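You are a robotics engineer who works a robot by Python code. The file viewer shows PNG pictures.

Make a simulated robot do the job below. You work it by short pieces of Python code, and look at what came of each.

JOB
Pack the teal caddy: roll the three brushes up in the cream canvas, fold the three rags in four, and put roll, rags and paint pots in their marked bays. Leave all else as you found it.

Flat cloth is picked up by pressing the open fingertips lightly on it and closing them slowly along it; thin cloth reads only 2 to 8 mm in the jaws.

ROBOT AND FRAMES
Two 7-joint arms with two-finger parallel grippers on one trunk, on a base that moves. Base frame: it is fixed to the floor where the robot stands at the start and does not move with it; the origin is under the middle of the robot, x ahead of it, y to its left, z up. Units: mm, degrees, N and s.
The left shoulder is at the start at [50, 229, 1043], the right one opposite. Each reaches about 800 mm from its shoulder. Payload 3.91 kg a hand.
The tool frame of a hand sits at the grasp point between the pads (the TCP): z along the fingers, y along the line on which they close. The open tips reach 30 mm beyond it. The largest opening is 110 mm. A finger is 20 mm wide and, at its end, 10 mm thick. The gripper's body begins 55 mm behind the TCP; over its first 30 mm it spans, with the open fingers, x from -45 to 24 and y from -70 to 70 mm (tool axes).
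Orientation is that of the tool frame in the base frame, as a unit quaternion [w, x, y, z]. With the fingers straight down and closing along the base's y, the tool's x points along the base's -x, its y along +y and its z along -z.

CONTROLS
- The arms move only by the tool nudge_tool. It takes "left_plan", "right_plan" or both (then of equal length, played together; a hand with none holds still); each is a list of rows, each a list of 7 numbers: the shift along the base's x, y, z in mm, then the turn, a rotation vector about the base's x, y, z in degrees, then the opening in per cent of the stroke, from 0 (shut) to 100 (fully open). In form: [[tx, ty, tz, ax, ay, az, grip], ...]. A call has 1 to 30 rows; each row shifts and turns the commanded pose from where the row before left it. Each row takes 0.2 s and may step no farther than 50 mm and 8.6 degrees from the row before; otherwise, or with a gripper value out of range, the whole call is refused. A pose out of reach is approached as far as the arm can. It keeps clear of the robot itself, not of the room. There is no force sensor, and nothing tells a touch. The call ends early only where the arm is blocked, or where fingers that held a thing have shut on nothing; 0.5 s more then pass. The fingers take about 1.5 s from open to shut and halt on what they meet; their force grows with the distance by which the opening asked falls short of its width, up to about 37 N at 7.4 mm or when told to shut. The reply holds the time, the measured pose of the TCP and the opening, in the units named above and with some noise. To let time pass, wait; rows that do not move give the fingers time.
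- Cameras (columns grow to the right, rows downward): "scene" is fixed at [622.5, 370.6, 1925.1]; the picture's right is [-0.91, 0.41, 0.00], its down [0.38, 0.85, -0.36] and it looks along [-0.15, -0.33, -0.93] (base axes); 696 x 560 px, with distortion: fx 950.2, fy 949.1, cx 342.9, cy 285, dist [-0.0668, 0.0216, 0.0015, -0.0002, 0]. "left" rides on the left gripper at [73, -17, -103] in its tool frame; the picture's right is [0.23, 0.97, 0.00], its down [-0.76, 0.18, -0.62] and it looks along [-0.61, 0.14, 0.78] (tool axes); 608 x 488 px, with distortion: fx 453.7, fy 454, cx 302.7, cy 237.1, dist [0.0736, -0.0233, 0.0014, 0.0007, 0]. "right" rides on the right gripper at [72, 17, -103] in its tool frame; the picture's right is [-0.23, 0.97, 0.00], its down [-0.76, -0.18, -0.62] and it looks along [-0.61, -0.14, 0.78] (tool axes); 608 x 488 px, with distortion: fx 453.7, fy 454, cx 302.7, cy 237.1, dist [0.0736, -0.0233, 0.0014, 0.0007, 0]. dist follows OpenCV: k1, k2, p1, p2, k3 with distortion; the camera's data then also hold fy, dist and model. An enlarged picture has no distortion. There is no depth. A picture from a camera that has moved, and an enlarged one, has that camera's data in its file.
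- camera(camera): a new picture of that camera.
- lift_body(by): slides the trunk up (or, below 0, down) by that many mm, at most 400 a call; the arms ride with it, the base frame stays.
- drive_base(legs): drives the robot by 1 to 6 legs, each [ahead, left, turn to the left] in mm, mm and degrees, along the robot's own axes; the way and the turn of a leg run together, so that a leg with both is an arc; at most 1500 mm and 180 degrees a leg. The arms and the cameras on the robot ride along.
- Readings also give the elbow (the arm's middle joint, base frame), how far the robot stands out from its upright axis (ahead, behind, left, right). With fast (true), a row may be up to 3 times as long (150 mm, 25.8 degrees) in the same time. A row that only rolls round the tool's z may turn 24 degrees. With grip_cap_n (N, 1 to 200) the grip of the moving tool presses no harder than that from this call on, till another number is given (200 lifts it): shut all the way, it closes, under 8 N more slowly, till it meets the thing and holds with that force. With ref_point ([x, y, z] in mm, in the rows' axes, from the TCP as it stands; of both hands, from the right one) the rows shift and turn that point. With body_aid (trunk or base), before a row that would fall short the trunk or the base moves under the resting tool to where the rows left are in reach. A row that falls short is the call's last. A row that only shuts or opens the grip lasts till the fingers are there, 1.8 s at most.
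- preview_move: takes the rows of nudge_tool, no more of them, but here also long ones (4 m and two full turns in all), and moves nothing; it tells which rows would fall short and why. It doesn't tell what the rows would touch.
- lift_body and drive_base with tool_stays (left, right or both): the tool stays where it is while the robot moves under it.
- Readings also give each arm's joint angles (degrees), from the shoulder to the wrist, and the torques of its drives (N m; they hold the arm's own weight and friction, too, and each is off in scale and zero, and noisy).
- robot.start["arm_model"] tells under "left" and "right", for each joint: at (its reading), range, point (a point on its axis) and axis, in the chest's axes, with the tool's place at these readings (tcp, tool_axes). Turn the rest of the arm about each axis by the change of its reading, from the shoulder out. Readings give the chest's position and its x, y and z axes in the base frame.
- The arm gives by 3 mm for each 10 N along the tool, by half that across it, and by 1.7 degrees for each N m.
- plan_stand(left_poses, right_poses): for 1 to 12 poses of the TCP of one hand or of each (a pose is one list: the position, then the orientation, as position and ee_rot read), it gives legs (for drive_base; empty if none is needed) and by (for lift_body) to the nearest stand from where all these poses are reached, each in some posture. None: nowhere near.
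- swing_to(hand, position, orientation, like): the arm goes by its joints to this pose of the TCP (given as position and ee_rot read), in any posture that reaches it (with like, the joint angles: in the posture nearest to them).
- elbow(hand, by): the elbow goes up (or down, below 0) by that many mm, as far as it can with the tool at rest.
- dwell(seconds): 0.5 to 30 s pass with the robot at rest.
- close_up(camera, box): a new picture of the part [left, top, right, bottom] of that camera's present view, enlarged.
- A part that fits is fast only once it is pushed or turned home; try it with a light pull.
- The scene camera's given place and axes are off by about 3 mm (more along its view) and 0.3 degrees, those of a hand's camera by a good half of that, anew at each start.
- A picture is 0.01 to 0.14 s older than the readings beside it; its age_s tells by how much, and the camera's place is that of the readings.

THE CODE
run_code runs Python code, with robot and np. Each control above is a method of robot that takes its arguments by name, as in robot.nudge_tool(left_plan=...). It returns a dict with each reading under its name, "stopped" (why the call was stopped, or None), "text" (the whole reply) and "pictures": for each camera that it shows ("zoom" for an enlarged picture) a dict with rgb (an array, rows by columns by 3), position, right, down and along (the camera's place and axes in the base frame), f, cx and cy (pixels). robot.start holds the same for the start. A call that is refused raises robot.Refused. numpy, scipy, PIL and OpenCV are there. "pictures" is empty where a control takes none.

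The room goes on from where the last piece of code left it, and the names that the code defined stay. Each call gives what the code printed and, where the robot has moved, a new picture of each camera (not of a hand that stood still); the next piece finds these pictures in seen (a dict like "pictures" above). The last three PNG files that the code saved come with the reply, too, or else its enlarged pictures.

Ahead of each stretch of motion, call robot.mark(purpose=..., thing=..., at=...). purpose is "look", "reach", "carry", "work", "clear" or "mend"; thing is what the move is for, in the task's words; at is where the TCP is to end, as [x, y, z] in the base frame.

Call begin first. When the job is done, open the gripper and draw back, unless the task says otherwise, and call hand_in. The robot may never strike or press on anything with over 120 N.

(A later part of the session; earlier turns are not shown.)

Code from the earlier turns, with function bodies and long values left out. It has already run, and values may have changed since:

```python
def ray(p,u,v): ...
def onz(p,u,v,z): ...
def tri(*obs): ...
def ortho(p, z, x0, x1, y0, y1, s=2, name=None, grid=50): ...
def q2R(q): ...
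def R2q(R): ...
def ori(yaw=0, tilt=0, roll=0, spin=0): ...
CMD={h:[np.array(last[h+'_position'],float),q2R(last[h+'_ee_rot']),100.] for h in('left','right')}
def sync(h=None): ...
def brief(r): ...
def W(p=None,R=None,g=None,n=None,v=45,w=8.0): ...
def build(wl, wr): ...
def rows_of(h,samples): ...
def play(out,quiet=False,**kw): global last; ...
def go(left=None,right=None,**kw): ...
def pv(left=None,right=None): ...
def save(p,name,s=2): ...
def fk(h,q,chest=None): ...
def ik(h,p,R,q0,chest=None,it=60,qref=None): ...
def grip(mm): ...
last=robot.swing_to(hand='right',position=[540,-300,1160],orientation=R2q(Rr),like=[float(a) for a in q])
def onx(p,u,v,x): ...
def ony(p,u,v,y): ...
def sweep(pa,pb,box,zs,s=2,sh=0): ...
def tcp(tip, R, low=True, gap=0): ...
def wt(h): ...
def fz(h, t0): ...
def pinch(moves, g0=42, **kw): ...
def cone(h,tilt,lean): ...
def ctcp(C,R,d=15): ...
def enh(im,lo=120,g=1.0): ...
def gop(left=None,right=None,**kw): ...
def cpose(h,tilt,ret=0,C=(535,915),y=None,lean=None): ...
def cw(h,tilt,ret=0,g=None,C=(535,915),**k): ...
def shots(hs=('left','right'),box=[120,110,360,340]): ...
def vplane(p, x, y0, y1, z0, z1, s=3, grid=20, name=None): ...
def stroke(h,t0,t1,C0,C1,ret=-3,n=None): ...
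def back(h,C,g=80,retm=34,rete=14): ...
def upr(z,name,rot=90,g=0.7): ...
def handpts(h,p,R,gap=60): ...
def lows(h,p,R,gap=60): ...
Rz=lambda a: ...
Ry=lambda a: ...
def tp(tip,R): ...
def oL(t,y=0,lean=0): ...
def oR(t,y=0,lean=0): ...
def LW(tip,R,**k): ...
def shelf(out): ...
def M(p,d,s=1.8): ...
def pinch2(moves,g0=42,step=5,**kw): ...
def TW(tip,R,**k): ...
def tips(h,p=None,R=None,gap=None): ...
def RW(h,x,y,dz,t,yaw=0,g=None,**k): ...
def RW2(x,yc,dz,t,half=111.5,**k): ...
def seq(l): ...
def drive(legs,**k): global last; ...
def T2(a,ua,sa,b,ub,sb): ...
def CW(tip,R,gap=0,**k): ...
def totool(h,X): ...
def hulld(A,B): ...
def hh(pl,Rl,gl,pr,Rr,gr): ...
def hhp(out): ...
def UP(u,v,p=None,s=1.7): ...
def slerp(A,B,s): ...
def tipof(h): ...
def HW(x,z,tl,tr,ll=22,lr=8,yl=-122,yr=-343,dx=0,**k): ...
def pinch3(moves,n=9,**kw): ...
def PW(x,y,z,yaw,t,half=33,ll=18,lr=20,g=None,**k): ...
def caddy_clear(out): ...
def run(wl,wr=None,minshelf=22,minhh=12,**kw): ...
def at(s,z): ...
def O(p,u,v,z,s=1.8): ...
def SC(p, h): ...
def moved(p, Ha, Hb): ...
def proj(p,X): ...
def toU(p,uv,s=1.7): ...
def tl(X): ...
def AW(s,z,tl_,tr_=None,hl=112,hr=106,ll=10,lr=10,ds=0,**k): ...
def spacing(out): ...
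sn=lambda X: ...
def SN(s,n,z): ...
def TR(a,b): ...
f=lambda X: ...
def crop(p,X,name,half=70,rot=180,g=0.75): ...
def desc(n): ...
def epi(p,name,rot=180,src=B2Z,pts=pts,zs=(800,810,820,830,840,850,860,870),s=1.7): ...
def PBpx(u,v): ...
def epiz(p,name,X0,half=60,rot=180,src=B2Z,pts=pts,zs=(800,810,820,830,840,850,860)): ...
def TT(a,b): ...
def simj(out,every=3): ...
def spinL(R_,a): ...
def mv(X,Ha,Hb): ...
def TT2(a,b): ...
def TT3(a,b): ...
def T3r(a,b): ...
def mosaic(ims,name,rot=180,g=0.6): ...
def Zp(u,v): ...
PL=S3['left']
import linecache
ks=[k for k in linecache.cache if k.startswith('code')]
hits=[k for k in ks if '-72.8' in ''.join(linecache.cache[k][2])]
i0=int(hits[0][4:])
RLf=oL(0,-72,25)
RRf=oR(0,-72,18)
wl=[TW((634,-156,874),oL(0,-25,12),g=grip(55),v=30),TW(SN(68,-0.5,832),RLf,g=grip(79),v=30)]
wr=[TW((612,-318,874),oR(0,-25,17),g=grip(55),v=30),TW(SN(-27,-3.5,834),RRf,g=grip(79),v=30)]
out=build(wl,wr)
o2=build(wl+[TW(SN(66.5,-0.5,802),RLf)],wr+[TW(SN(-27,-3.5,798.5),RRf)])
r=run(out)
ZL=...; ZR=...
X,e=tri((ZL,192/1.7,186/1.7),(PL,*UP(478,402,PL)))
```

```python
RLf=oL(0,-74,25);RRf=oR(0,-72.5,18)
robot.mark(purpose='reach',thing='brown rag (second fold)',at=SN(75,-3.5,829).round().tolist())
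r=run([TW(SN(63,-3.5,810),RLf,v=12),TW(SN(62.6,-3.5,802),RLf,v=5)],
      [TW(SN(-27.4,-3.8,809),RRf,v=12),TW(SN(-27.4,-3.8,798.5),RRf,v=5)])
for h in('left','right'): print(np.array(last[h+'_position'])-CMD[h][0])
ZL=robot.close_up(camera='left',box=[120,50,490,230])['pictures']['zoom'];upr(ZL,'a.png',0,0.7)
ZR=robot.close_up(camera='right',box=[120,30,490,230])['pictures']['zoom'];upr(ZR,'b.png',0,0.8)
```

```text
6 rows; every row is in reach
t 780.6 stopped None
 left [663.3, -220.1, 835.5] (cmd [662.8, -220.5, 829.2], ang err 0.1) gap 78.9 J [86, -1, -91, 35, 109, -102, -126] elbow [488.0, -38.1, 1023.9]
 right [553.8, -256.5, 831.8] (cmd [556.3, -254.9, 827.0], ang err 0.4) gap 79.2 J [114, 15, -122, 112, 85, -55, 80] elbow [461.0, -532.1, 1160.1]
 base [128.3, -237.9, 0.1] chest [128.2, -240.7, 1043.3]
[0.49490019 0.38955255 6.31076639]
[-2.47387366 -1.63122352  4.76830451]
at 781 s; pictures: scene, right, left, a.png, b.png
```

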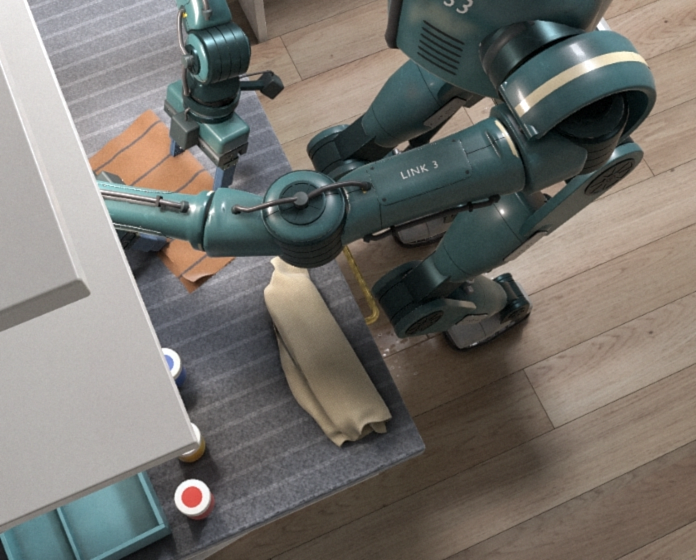

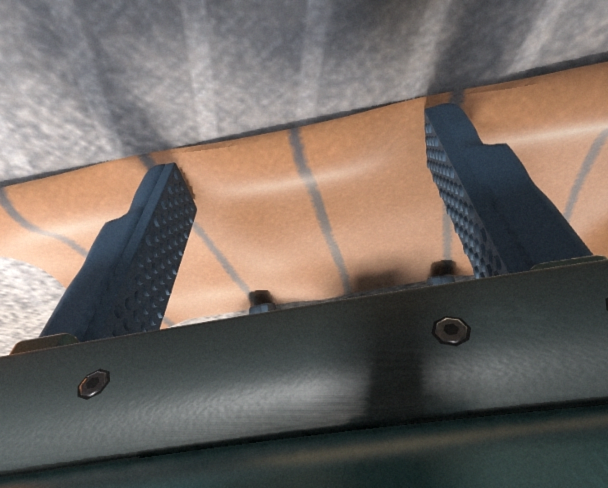

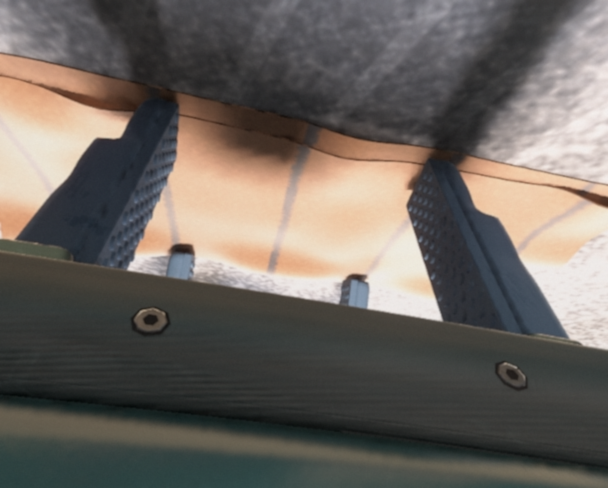

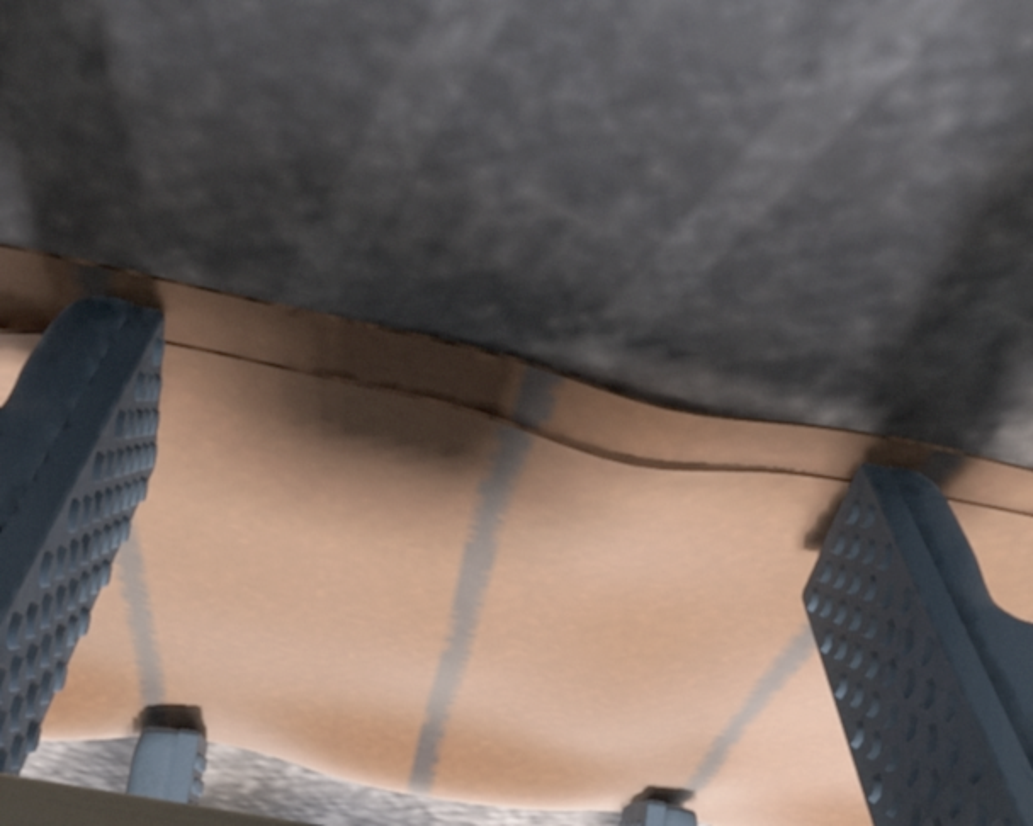

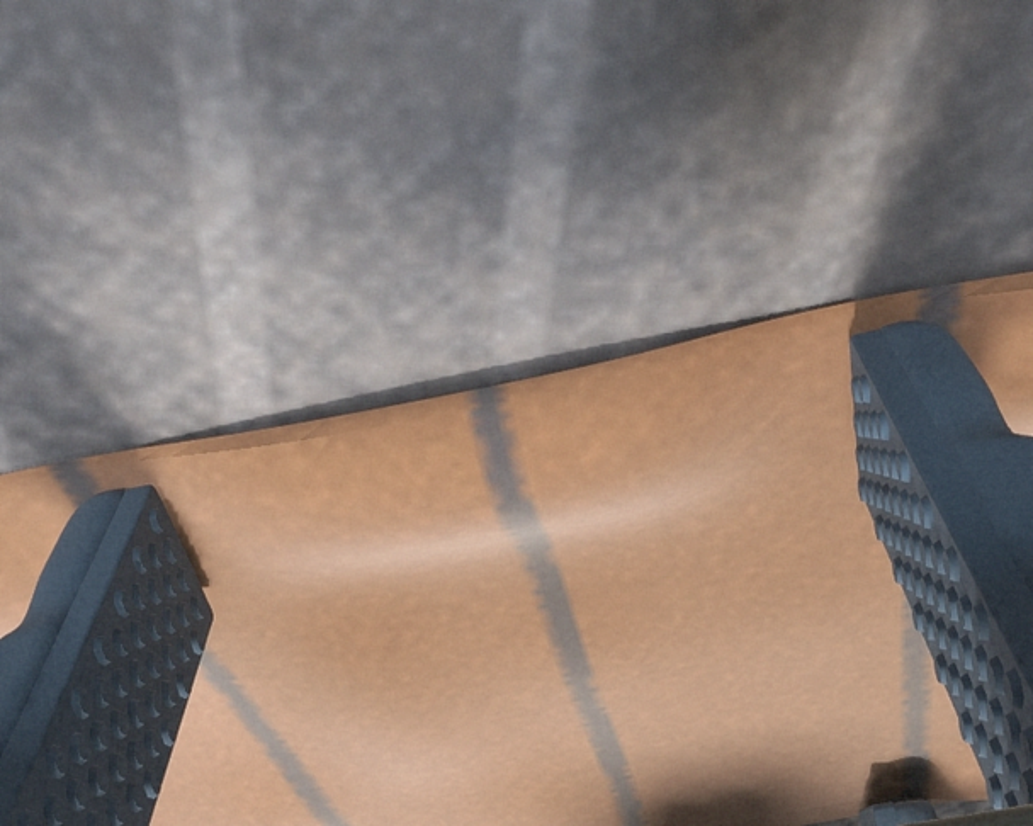

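```python
robot.mark(purpose='work',thing='brown rag (second fold)',at=SN(75,-3.5,832).round().tolist())
r=pinch3({'left':(0,0,2.8),'right':(0,0,0.8)},n=5)
P=shots(box=None)
ZL=robot.close_up(camera='left',box=[150,60,470,300])['pictures']['zoom'];upr(ZL,'c.png',0,0.7)
```

```text
t 788.5 stopped None
 left [662.6, -219.6, 835.4] (cmd [662.8, -220.5, 832.0], ang err 0.2) gap 3.7 J [86, -1, -91, 36, 109, -102, -126] elbow [488.0, -34.9, 1024.1]
 right [555.0, -256.0, 831.8] (cmd [556.3, -254.9, 827.8], ang err 0.6) gap 3.7 J [114, 15, -122, 112, 84, -54, 80] elbow [461.1, -533.9, 1158.9]
 base [128.3, -237.9, 0.1] chest [128.8, -240.6, 1042.8]
at 788 s; pictures: scene, right, left, a.png, b.png, c.png
```

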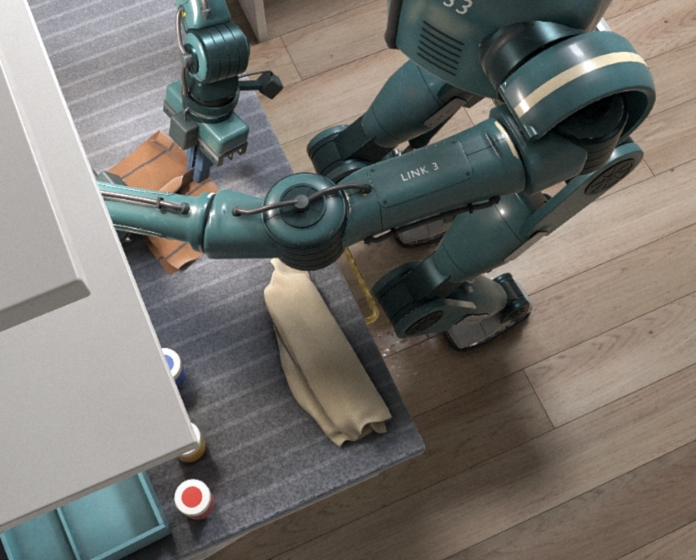

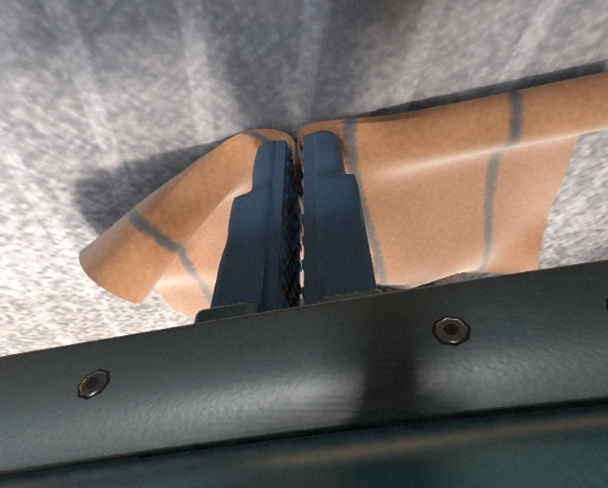

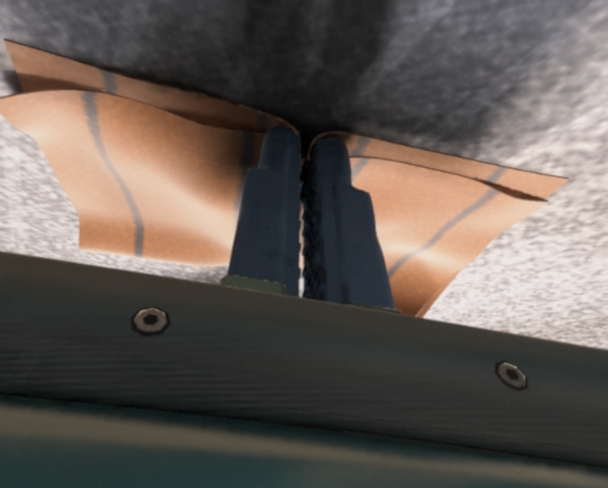

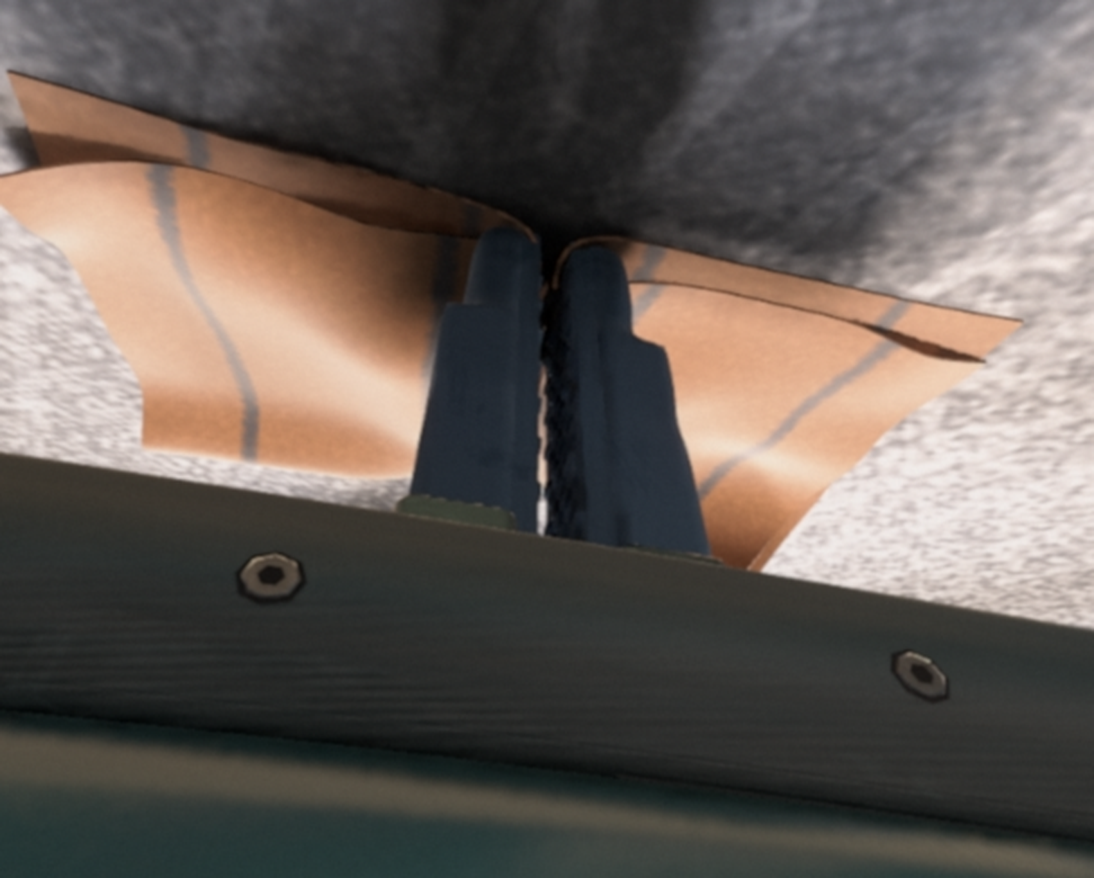

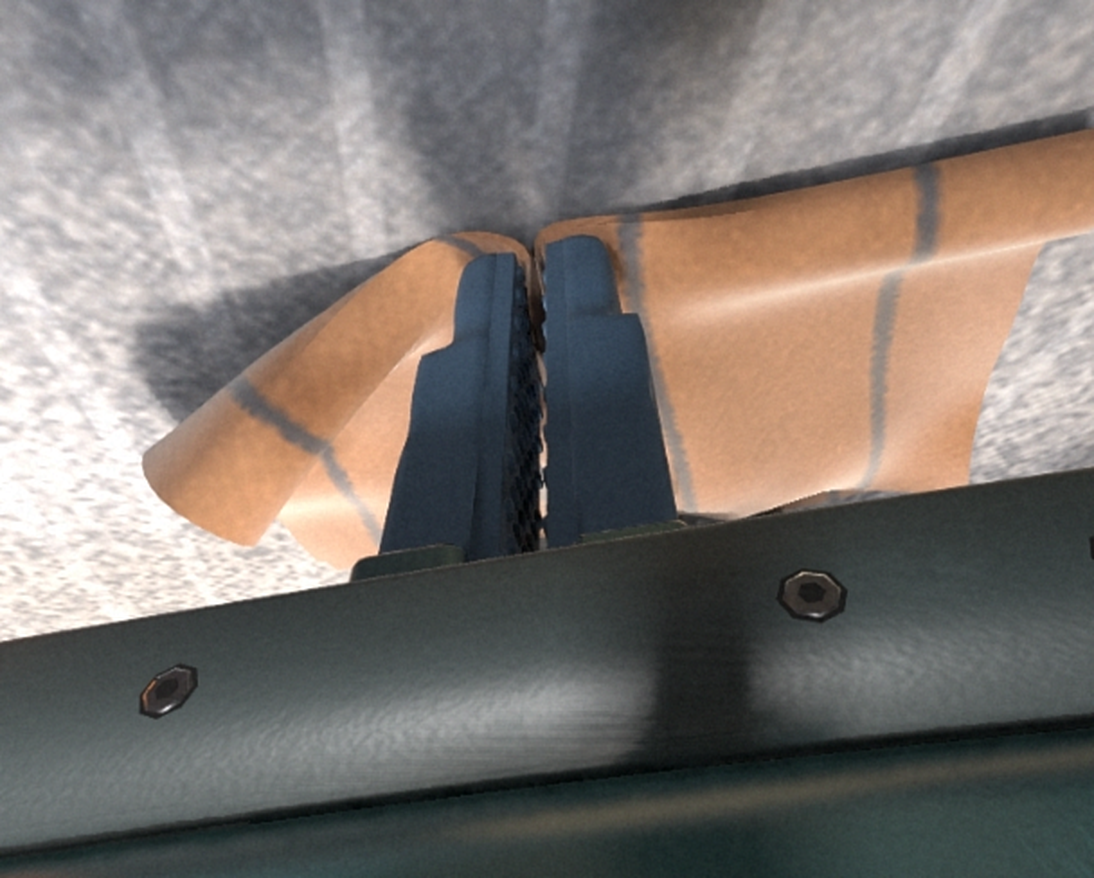

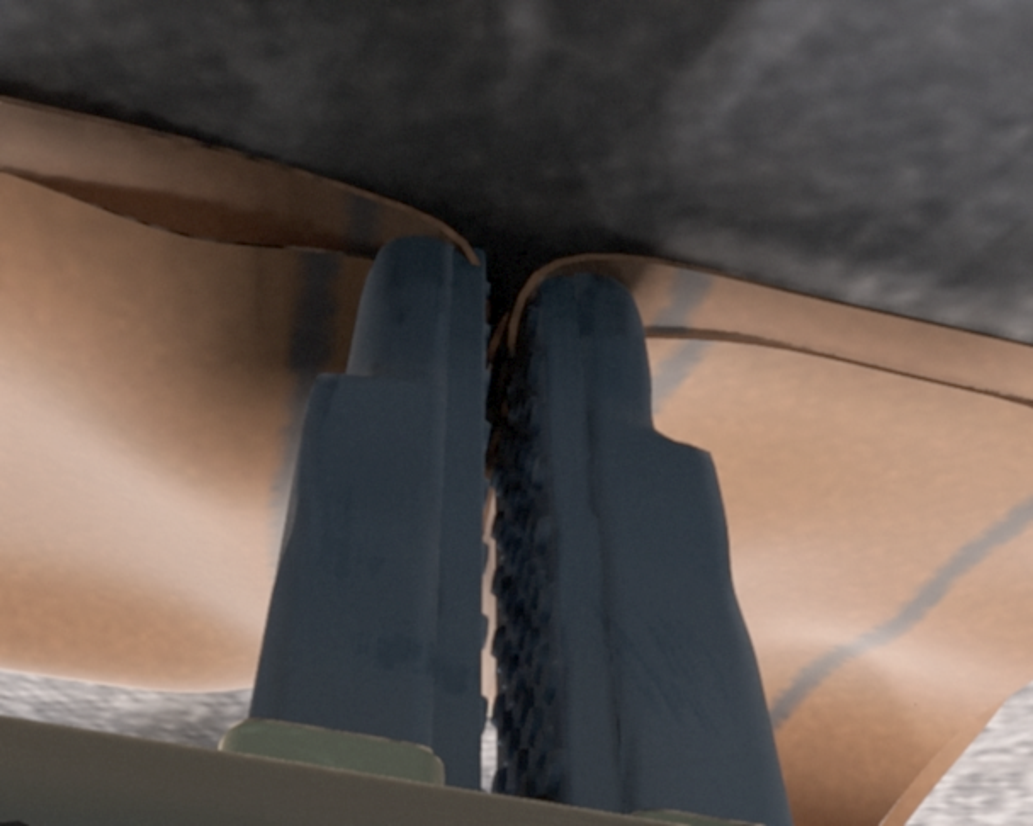

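```python
mid=(tipof('left')+tipof('right'))/2;hs=np.linalg.norm((tipof('left')-tipof('right'))[:2])/2;print(mid,hs)
K2=dict(half=hs+0.5,ll=24,lr=18)
lift=[PW(mid[0]-2,mid[1],825,-72,0,v=10,**K2),PW(mid[0]-10,mid[1],902,-70,0,v=16,**K2)]
robot.mark(purpose='work',thing='brown rag (second fold)',at=[600,-238,930])
r=run(*seq(lift))
if r: P=shots(box=[60,90,300,340])
```

```text
[ 607.86650672 -238.03265718  802.05      ] 45.00024999930552
8 rows; every row is in reach
t 790.5 stopped None
 left [652.3, -217.7, 933.0] (cmd [652.1, -218.3, 930.9], ang err 0.3) gap 3.7 J [96, 4, -89, 45, 115, -107, -115] elbow [488.0, -9.0, 1075.8]
 right [544.6, -258.9, 929.8] (cmd [546.4, -256.8, 929.0], ang err 0.4) gap 3.7 J [124, 20, -113, 113, 100, -62, 68] elbow [429.0, -559.0, 1203.8]
 base [128.3, -237.9, 0.1] chest [129.5, -240.5, 1042.2]
at 792 s; pictures: scene, right, left, a.png, b.png, c.png
```

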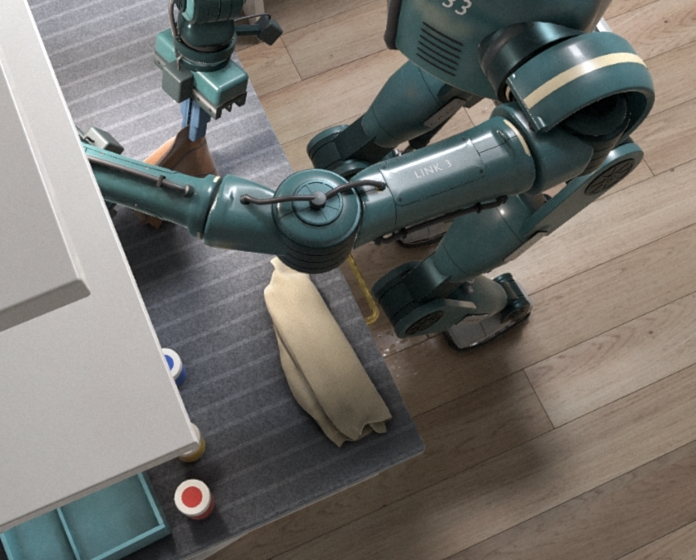

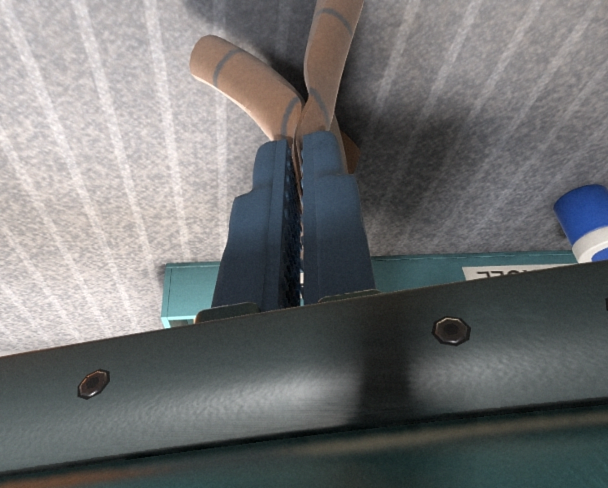

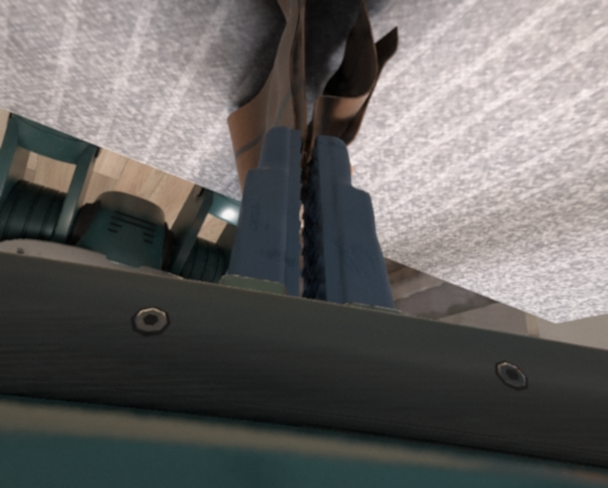

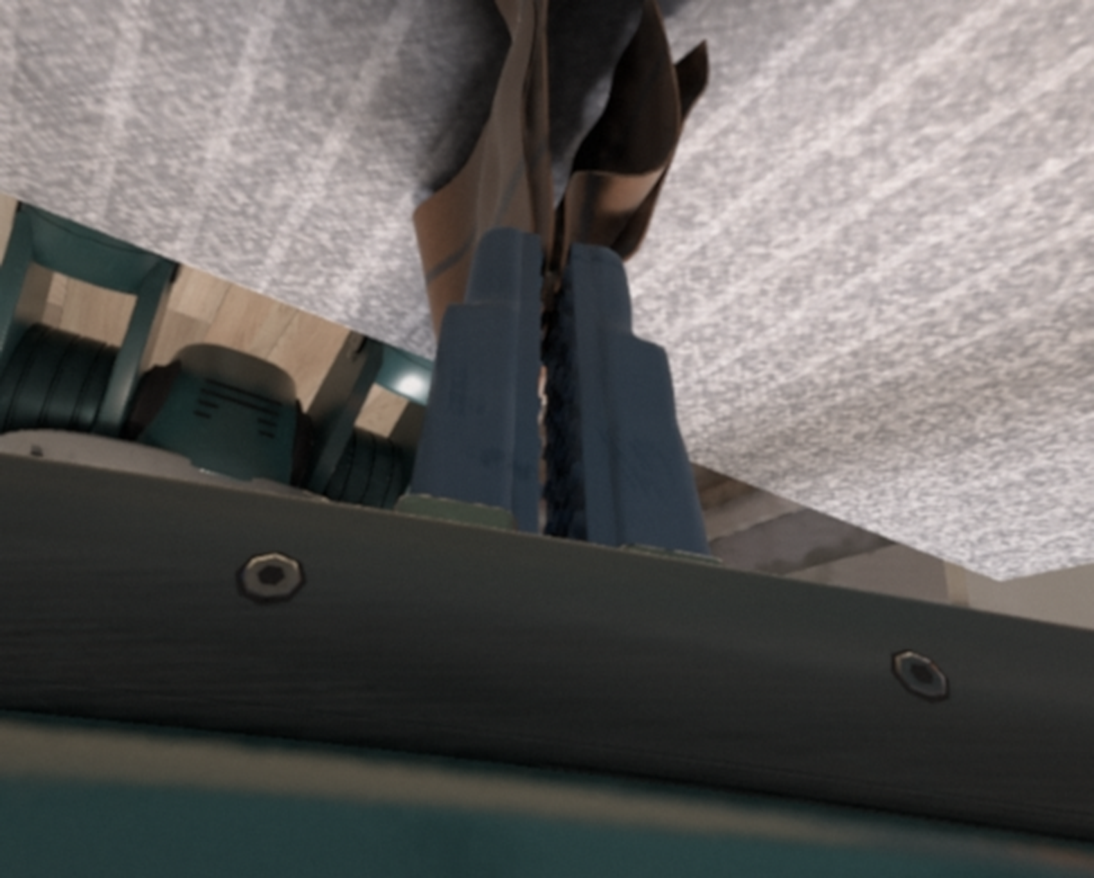

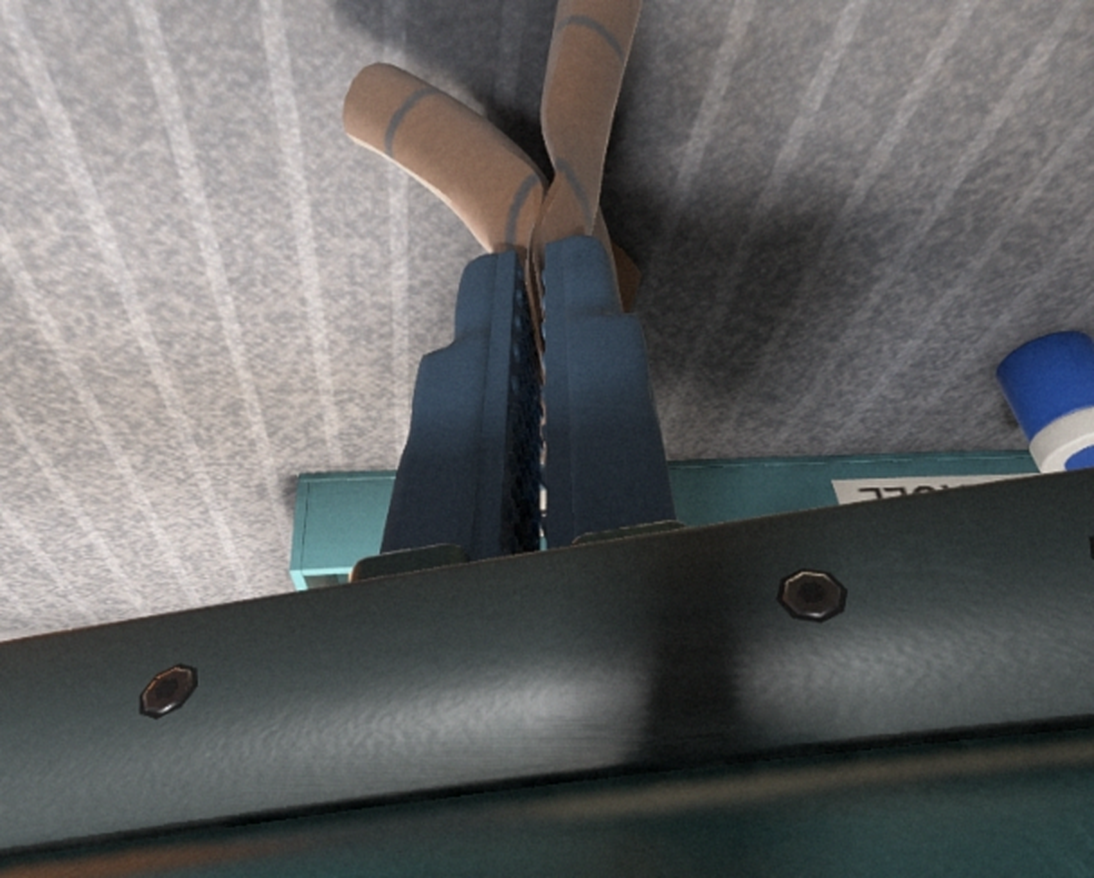

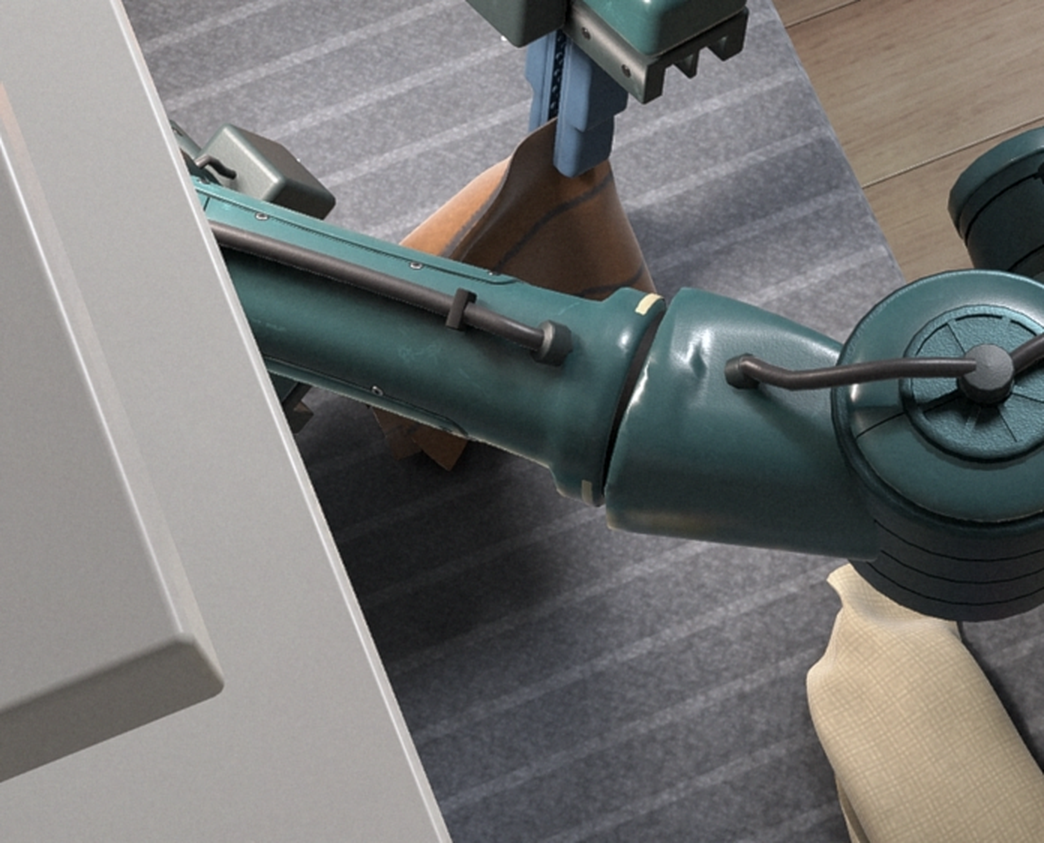

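```python
ZL=robot.close_up(camera='left',box=[210,0,450,192])['pictures']['zoom'];upr(ZL,'a.png',0,0.45)
ZR=robot.close_up(camera='right',box=[160,0,400,192])['pictures']['zoom'];upr(ZR,'b.png',0,0.6)
for uv in [(375,65),(345,115),(415,95),(590,20)]:
    print(uv,[(sn(O(P['right'],*uv,z)),z,(proj(P['left'],O(P['right'],*uv,z))*1.8).round().tolist(),(proj(SC(P['z'],'right'),O(P['right'],*uv,z))*1.5).round().tolist()) for z in(820,830,840,850)])
print(sn(tipof('left')),sn(tipof('right')))
```

```text
(375, 65) [((-41.0, -37.6), 820, [612.0, 276.0], [543.0, 197.0]), ((-46.8, -35.1), 830, [598.0, 308.0], [555.0, 180.0]), ((-52.7, -32.5), 840, [584.0, 340.0], [567.0, 162.0]), ((-58.6, -30.0), 850, [570.0, 372.0], [579.0, 145.0])]
(345, 115) [((-29.8, -49.6), 820, [657.0, 264.0], [502.0, 194.0]), ((-36.3, -46.4), 830, [640.0, 298.0], [516.0, 177.0]), ((-42.8, -43.3), 840, [623.0, 331.0], [530.0, 159.0]), ((-49.3, -40.1), 850, [606.0, 364.0], [544.0, 142.0])]
(415, 95) [((-31.3, -30.8), 820, [601.0, 254.0], [535.0, 223.0]), ((-37.7, -28.6), 830, [587.0, 288.0], [547.0, 204.0]), ((-44.1, -26.5), 840, [574.0, 323.0], [560.0, 186.0]), ((-50.5, -24.3), 850, [560.0, 357.0], [572.0, 167.0])]
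(590, 20) [((-40.5, 14.7), 820, [461.0, 240.0], [626.0, 286.0]), ((-46.4, 14.4), 830, [455.0, 275.0], [634.0, 264.0]), ((-52.3, 14.1), 840, [449.0, 310.0], [642.0, 242.0]), ((-58.2, 13.8), 850, [443.0, 345.0], [650.0, 220.0])]
(53.6, 1.0) (-37.4, -2.1)
at 792 s; pictures: a.png, b.png
```

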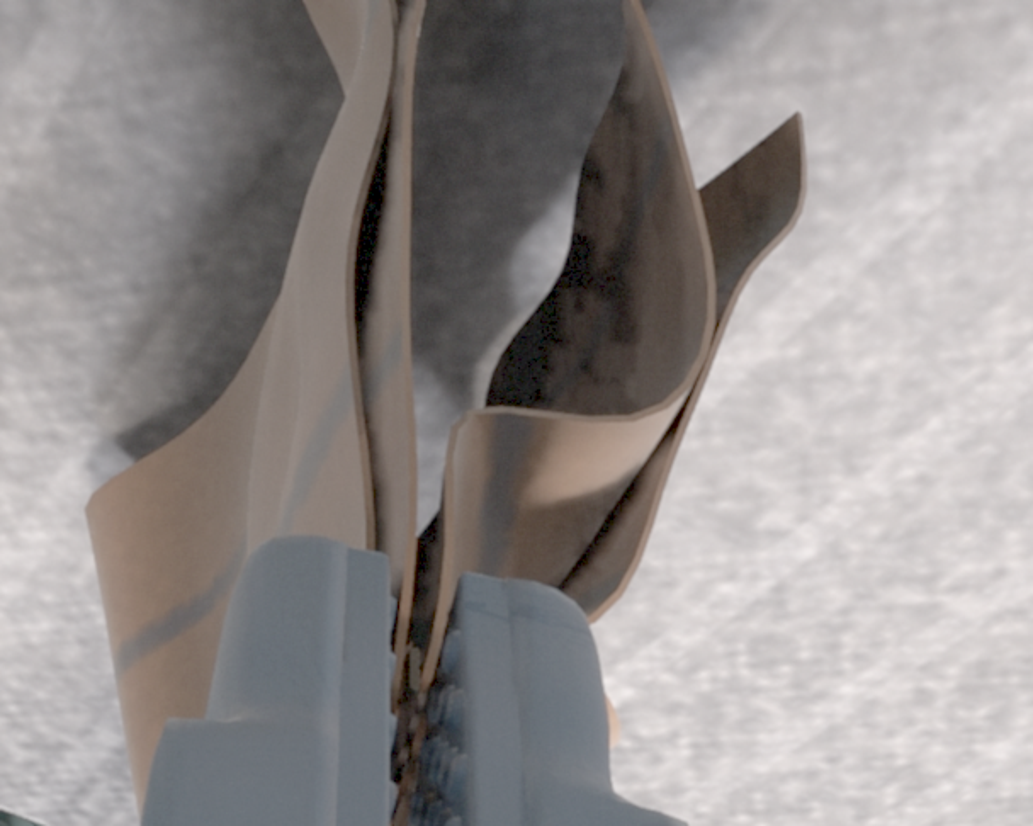

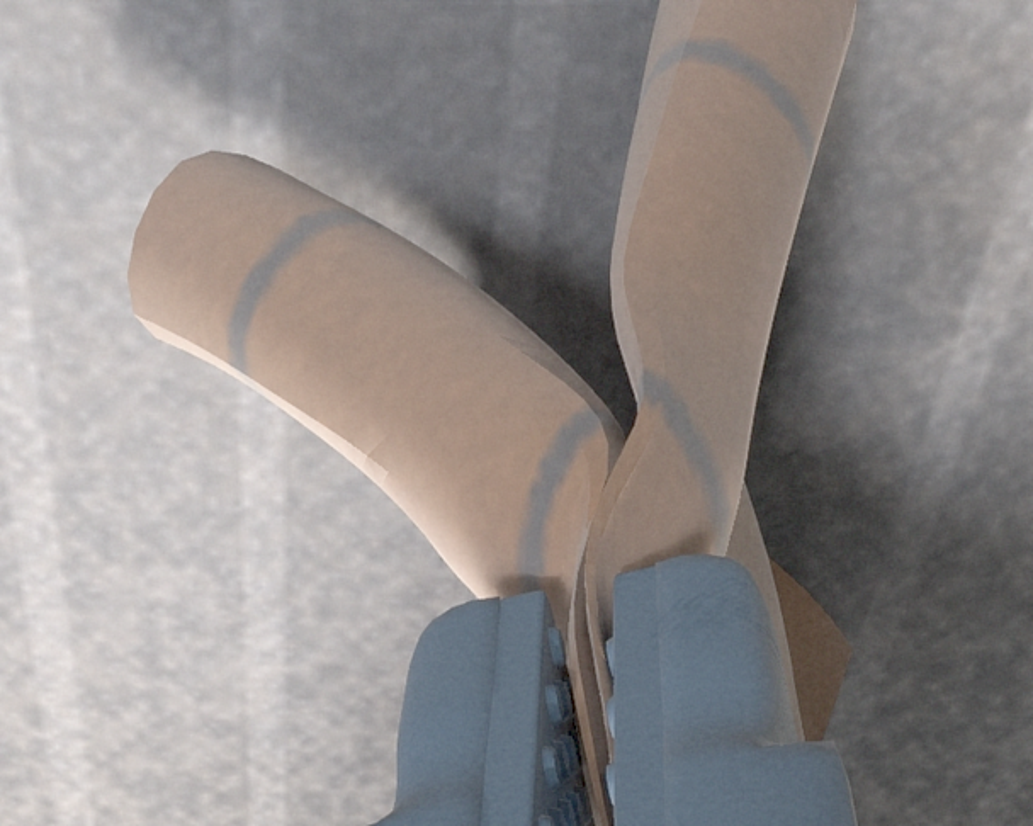

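```python
K2=dict(half=46.2,ll=24,lr=18)
carry=[PW(627,-238,928,-35,10,v=22,w=6,**K2),PW(690,-240,958,-10,28,v=22,w=6,**K2),PW(760,-241,966,2,38,v=24,**K2),PW(850,-241,960,3,48,v=22,**K2),PW(895,-243,945,3,57,v=13,**K2)]
out=build(*seq(carry));shelf(out);hhp(out);caddy_clear(out)
robot.mark(purpose='carry',thing='brown rag',at=[820,-244,882])
r=run(out)
if r: P=shots(box=None)
```

```text
left shelf clearance 36
right shelf clearance 43
hand-hand (60, 'body', 'body', 1)
left caddy clearance (1000000000.0,)
right caddy clearance (1000000000.0,)
25 rows; every row is in reach
t 797.5 stopped None
 left [868.7, -185.0, 961.7] (cmd [869.0, -185.9, 961.4], ang err 0.3) gap 3.7 J [94, 18, -95, 59, 69, -32, -45] elbow [479.0, 67.1, 1060.1]
 right [872.4, -301.5, 959.6] (cmd [874.0, -299.6, 959.0], ang err 0.2) gap 3.7 J [101, 16, -109, 57, 80, -27, -46] elbow [478.9, -537.9, 1092.9]
 base [128.3, -237.9, 0.1] chest [129.4, -240.6, 1042.4]
at 798 s; pictures: scene, right, left, a.png, b.png
```

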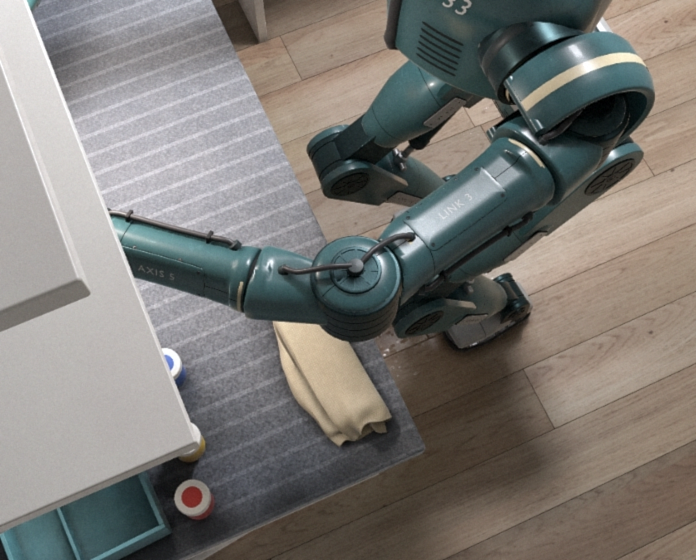

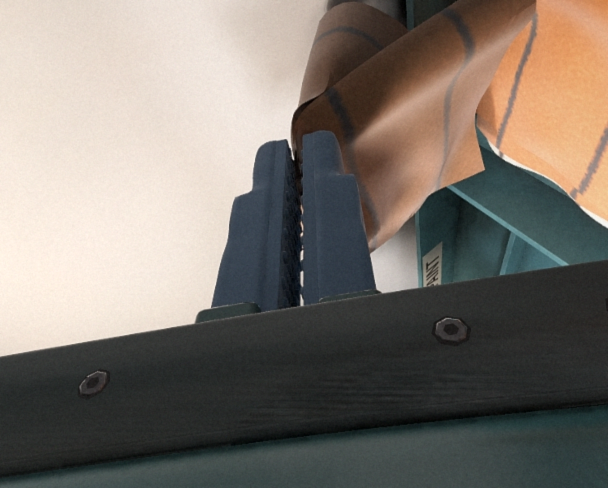

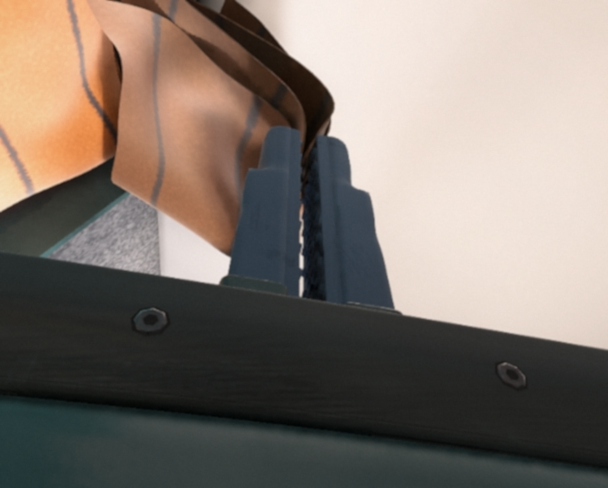

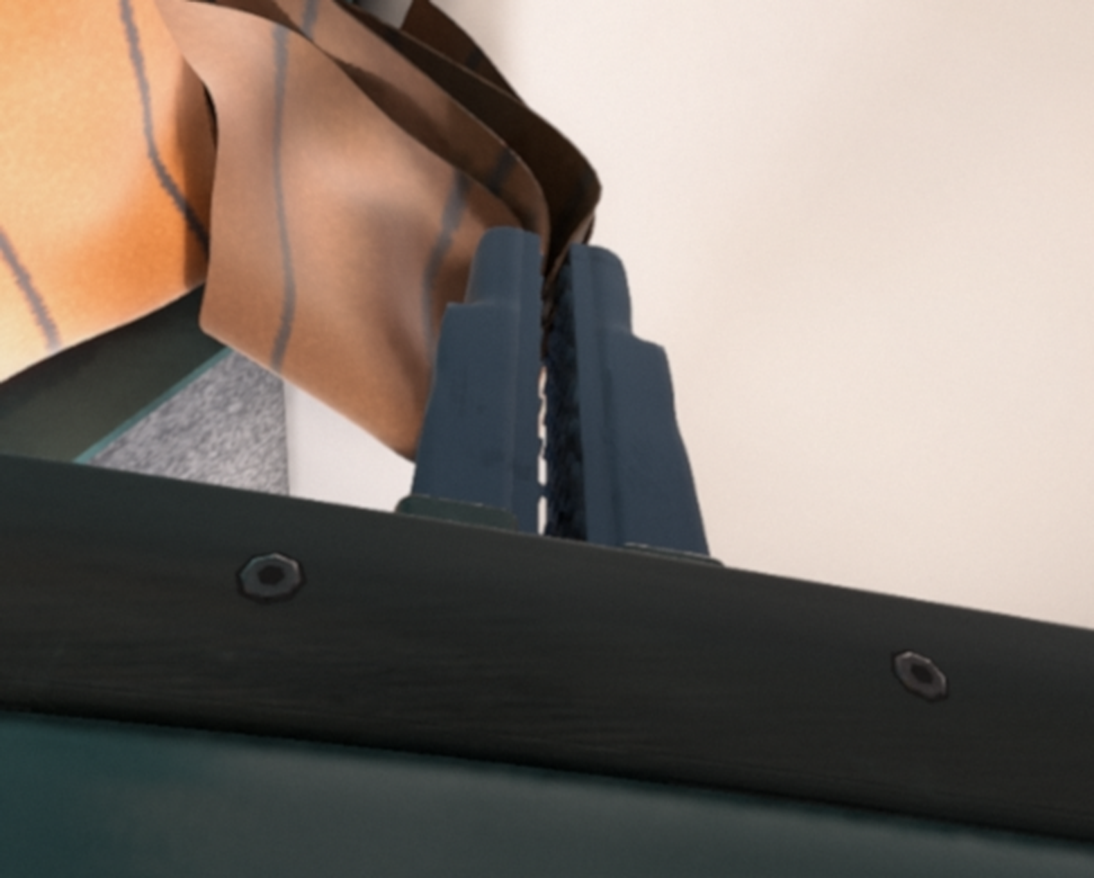

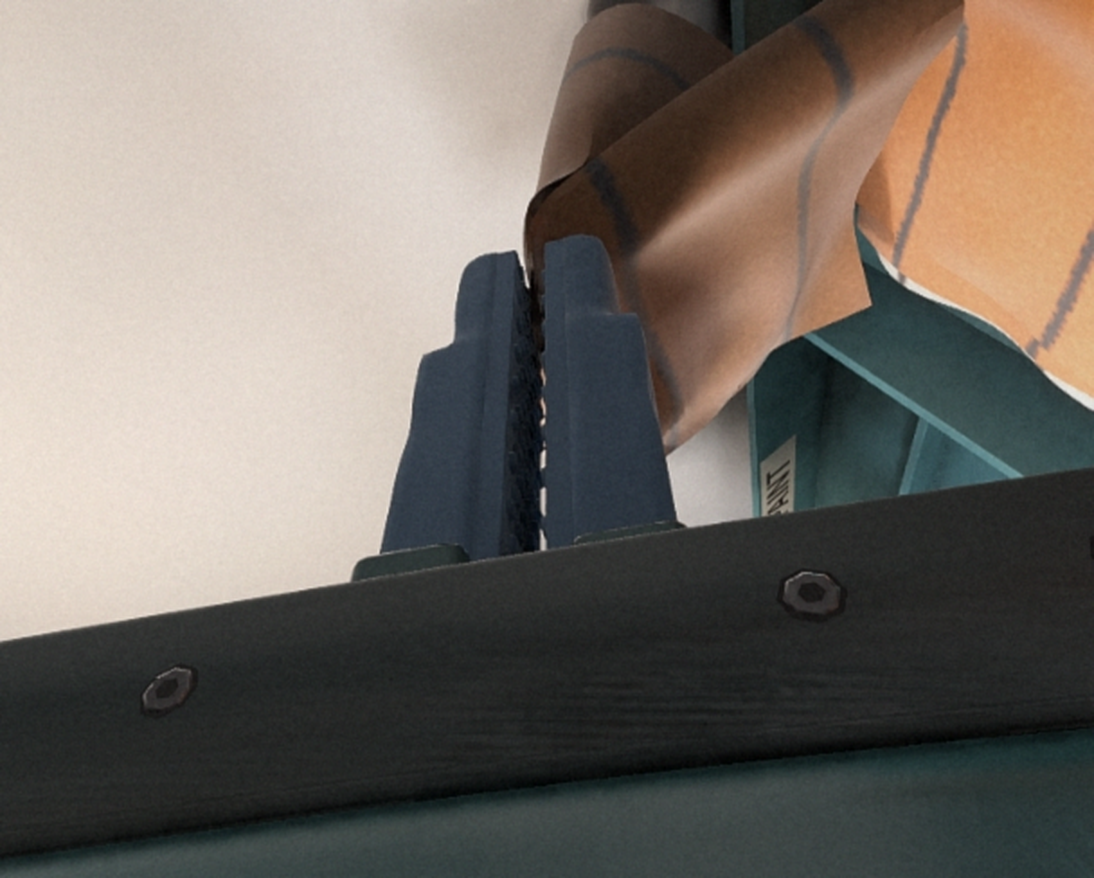

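```python
print('near stripe',T2(P['right'],(822,35),1.8,P['left'],(283,362),1.8))
print('near crease end',T2(P['right'],(965,5),1.8,P['left'],(203,325),1.8))
print('stripe left end',T2(P['right'],(790,340),1.8,P['left'],(280,28),1.8))
for n,(u,v) in dict(far_end=(625,5),far_stripe=(610,48),corner=(870,305)).items():
    o,d=ray(P['right'],u/1.8,v/1.8)
    print(n,[ (o+d*(y-o[1])/d[1]).round().tolist() for y in ((-305,-290,-275) if 'far' in n else (-205,-195,-185))])
print('orange',[O(P['right'],u,v,z).round().tolist() for u,v,z in[(860,210,822),(900,278,822),(1030,350,822),(1090,405,825)]],[O(P['left'],u,v,z).round().tolist() for u,v,z in[(205,280,820),(50,350,825),(0,380,825)]])
print('back wall top',O(P['right'],752,480,848).round(),O(P['right'],735,30,848).round(),'divider',O(P['right'],805,338,848).round(),O(P['right'],1020,472,848).round(), 'right wall',O(P['left'],225,350,848).round(),O(P['left'],80,458,848).round())
```

```text
near stripe (array([ 893.5, -303.1,  876.2]), [1.6, 1.6])
near crease end (array([ 883.5, -299.2,  852.4]), [0.2, 0.2])
stripe left end (array([ 900.9, -195.8,  869.8]), [1.2, 1.2])
far_end [[930.0, -305.0, 895.0], [948.0, -290.0, 881.0], [967.0, -275.0, 867.0]]
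far_stripe [[922.0, -305.0, 905.0], [939.0, -290.0, 892.0], [957.0, -275.0, 880.0]]
corner [[889.0, -205.0, 850.0], [893.0, -195.0, 843.0], [897.0, -185.0, 836.0]]
orange [[917.0, -202.0, 822.0], [898.0, -184.0, 822.0], [854.0, -188.0, 822.0], [834.0, -186.0, 825.0]] [[908.0, -330.0, 820.0], [852.0, -310.0, 825.0], [837.0, -310.0, 825.0]]
back wall top [930. -28. 848.] [ 946. -266.  848.] divider [ 911. -166.  848.] [ 834. -176.  848.] right wall [ 892. -327.  848.] [ 838. -329.  848.]
at 798 s; pictures: none, as the robot has not moved
```

```python
lay=[PW(921,-243,936,3,62,v=12,w=4,**K2),PW(924,-243,921,3,62,v=8,**K2),PW(903,-244,913,3,59,v=11,**K2),PW(877,-244,902,3,53,v=13,**K2),PW(854,-245,884,3,46,v=13,**K2),PW(841,-245,867,3,40,v=12,**K2),PW(835,-246,855,3,37,v=9,**K2)]
out=build(*seq(lay));caddy_clear(out)
robot.mark(purpose='carry',thing='brown rag',at=[818,-246,878])
r=run(out)
if r:
    for h in('left','right'): print(np.array(last[h+'_position'])-CMD[h][0])
    P=shots(box=None)
```

```text
left caddy clearance (29, 'fing', 4, 14)
right caddy clearance (18, 'fing', 2, 14)
15 rows; every row is in reach
t 801.5 stopped None
 left [815.4, -187.8, 879.6] (cmd [815.5, -188.5, 878.4], ang err 0.4) gap 3.7 J [90, 20, -94, 64, 82, -44, -48] elbow [477.0, 75.9, 1039.0]
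 right [818.9, -304.7, 876.8] (cmd [820.8, -302.3, 876.3], ang err 0.6) gap 3.7 J [97, 18, -108, 62, 93, -40, -53] elbow [478.9, -548.0, 1072.0]
 base [128.3, -237.9, 0.1] chest [129.4, -240.6, 1042.4]
[-0.07251272  0.74114506  1.21230472]
[-1.85583118 -2.40686018  0.51357482]
at 802 s; pictures: scene, right, left, a.png, b.png
```

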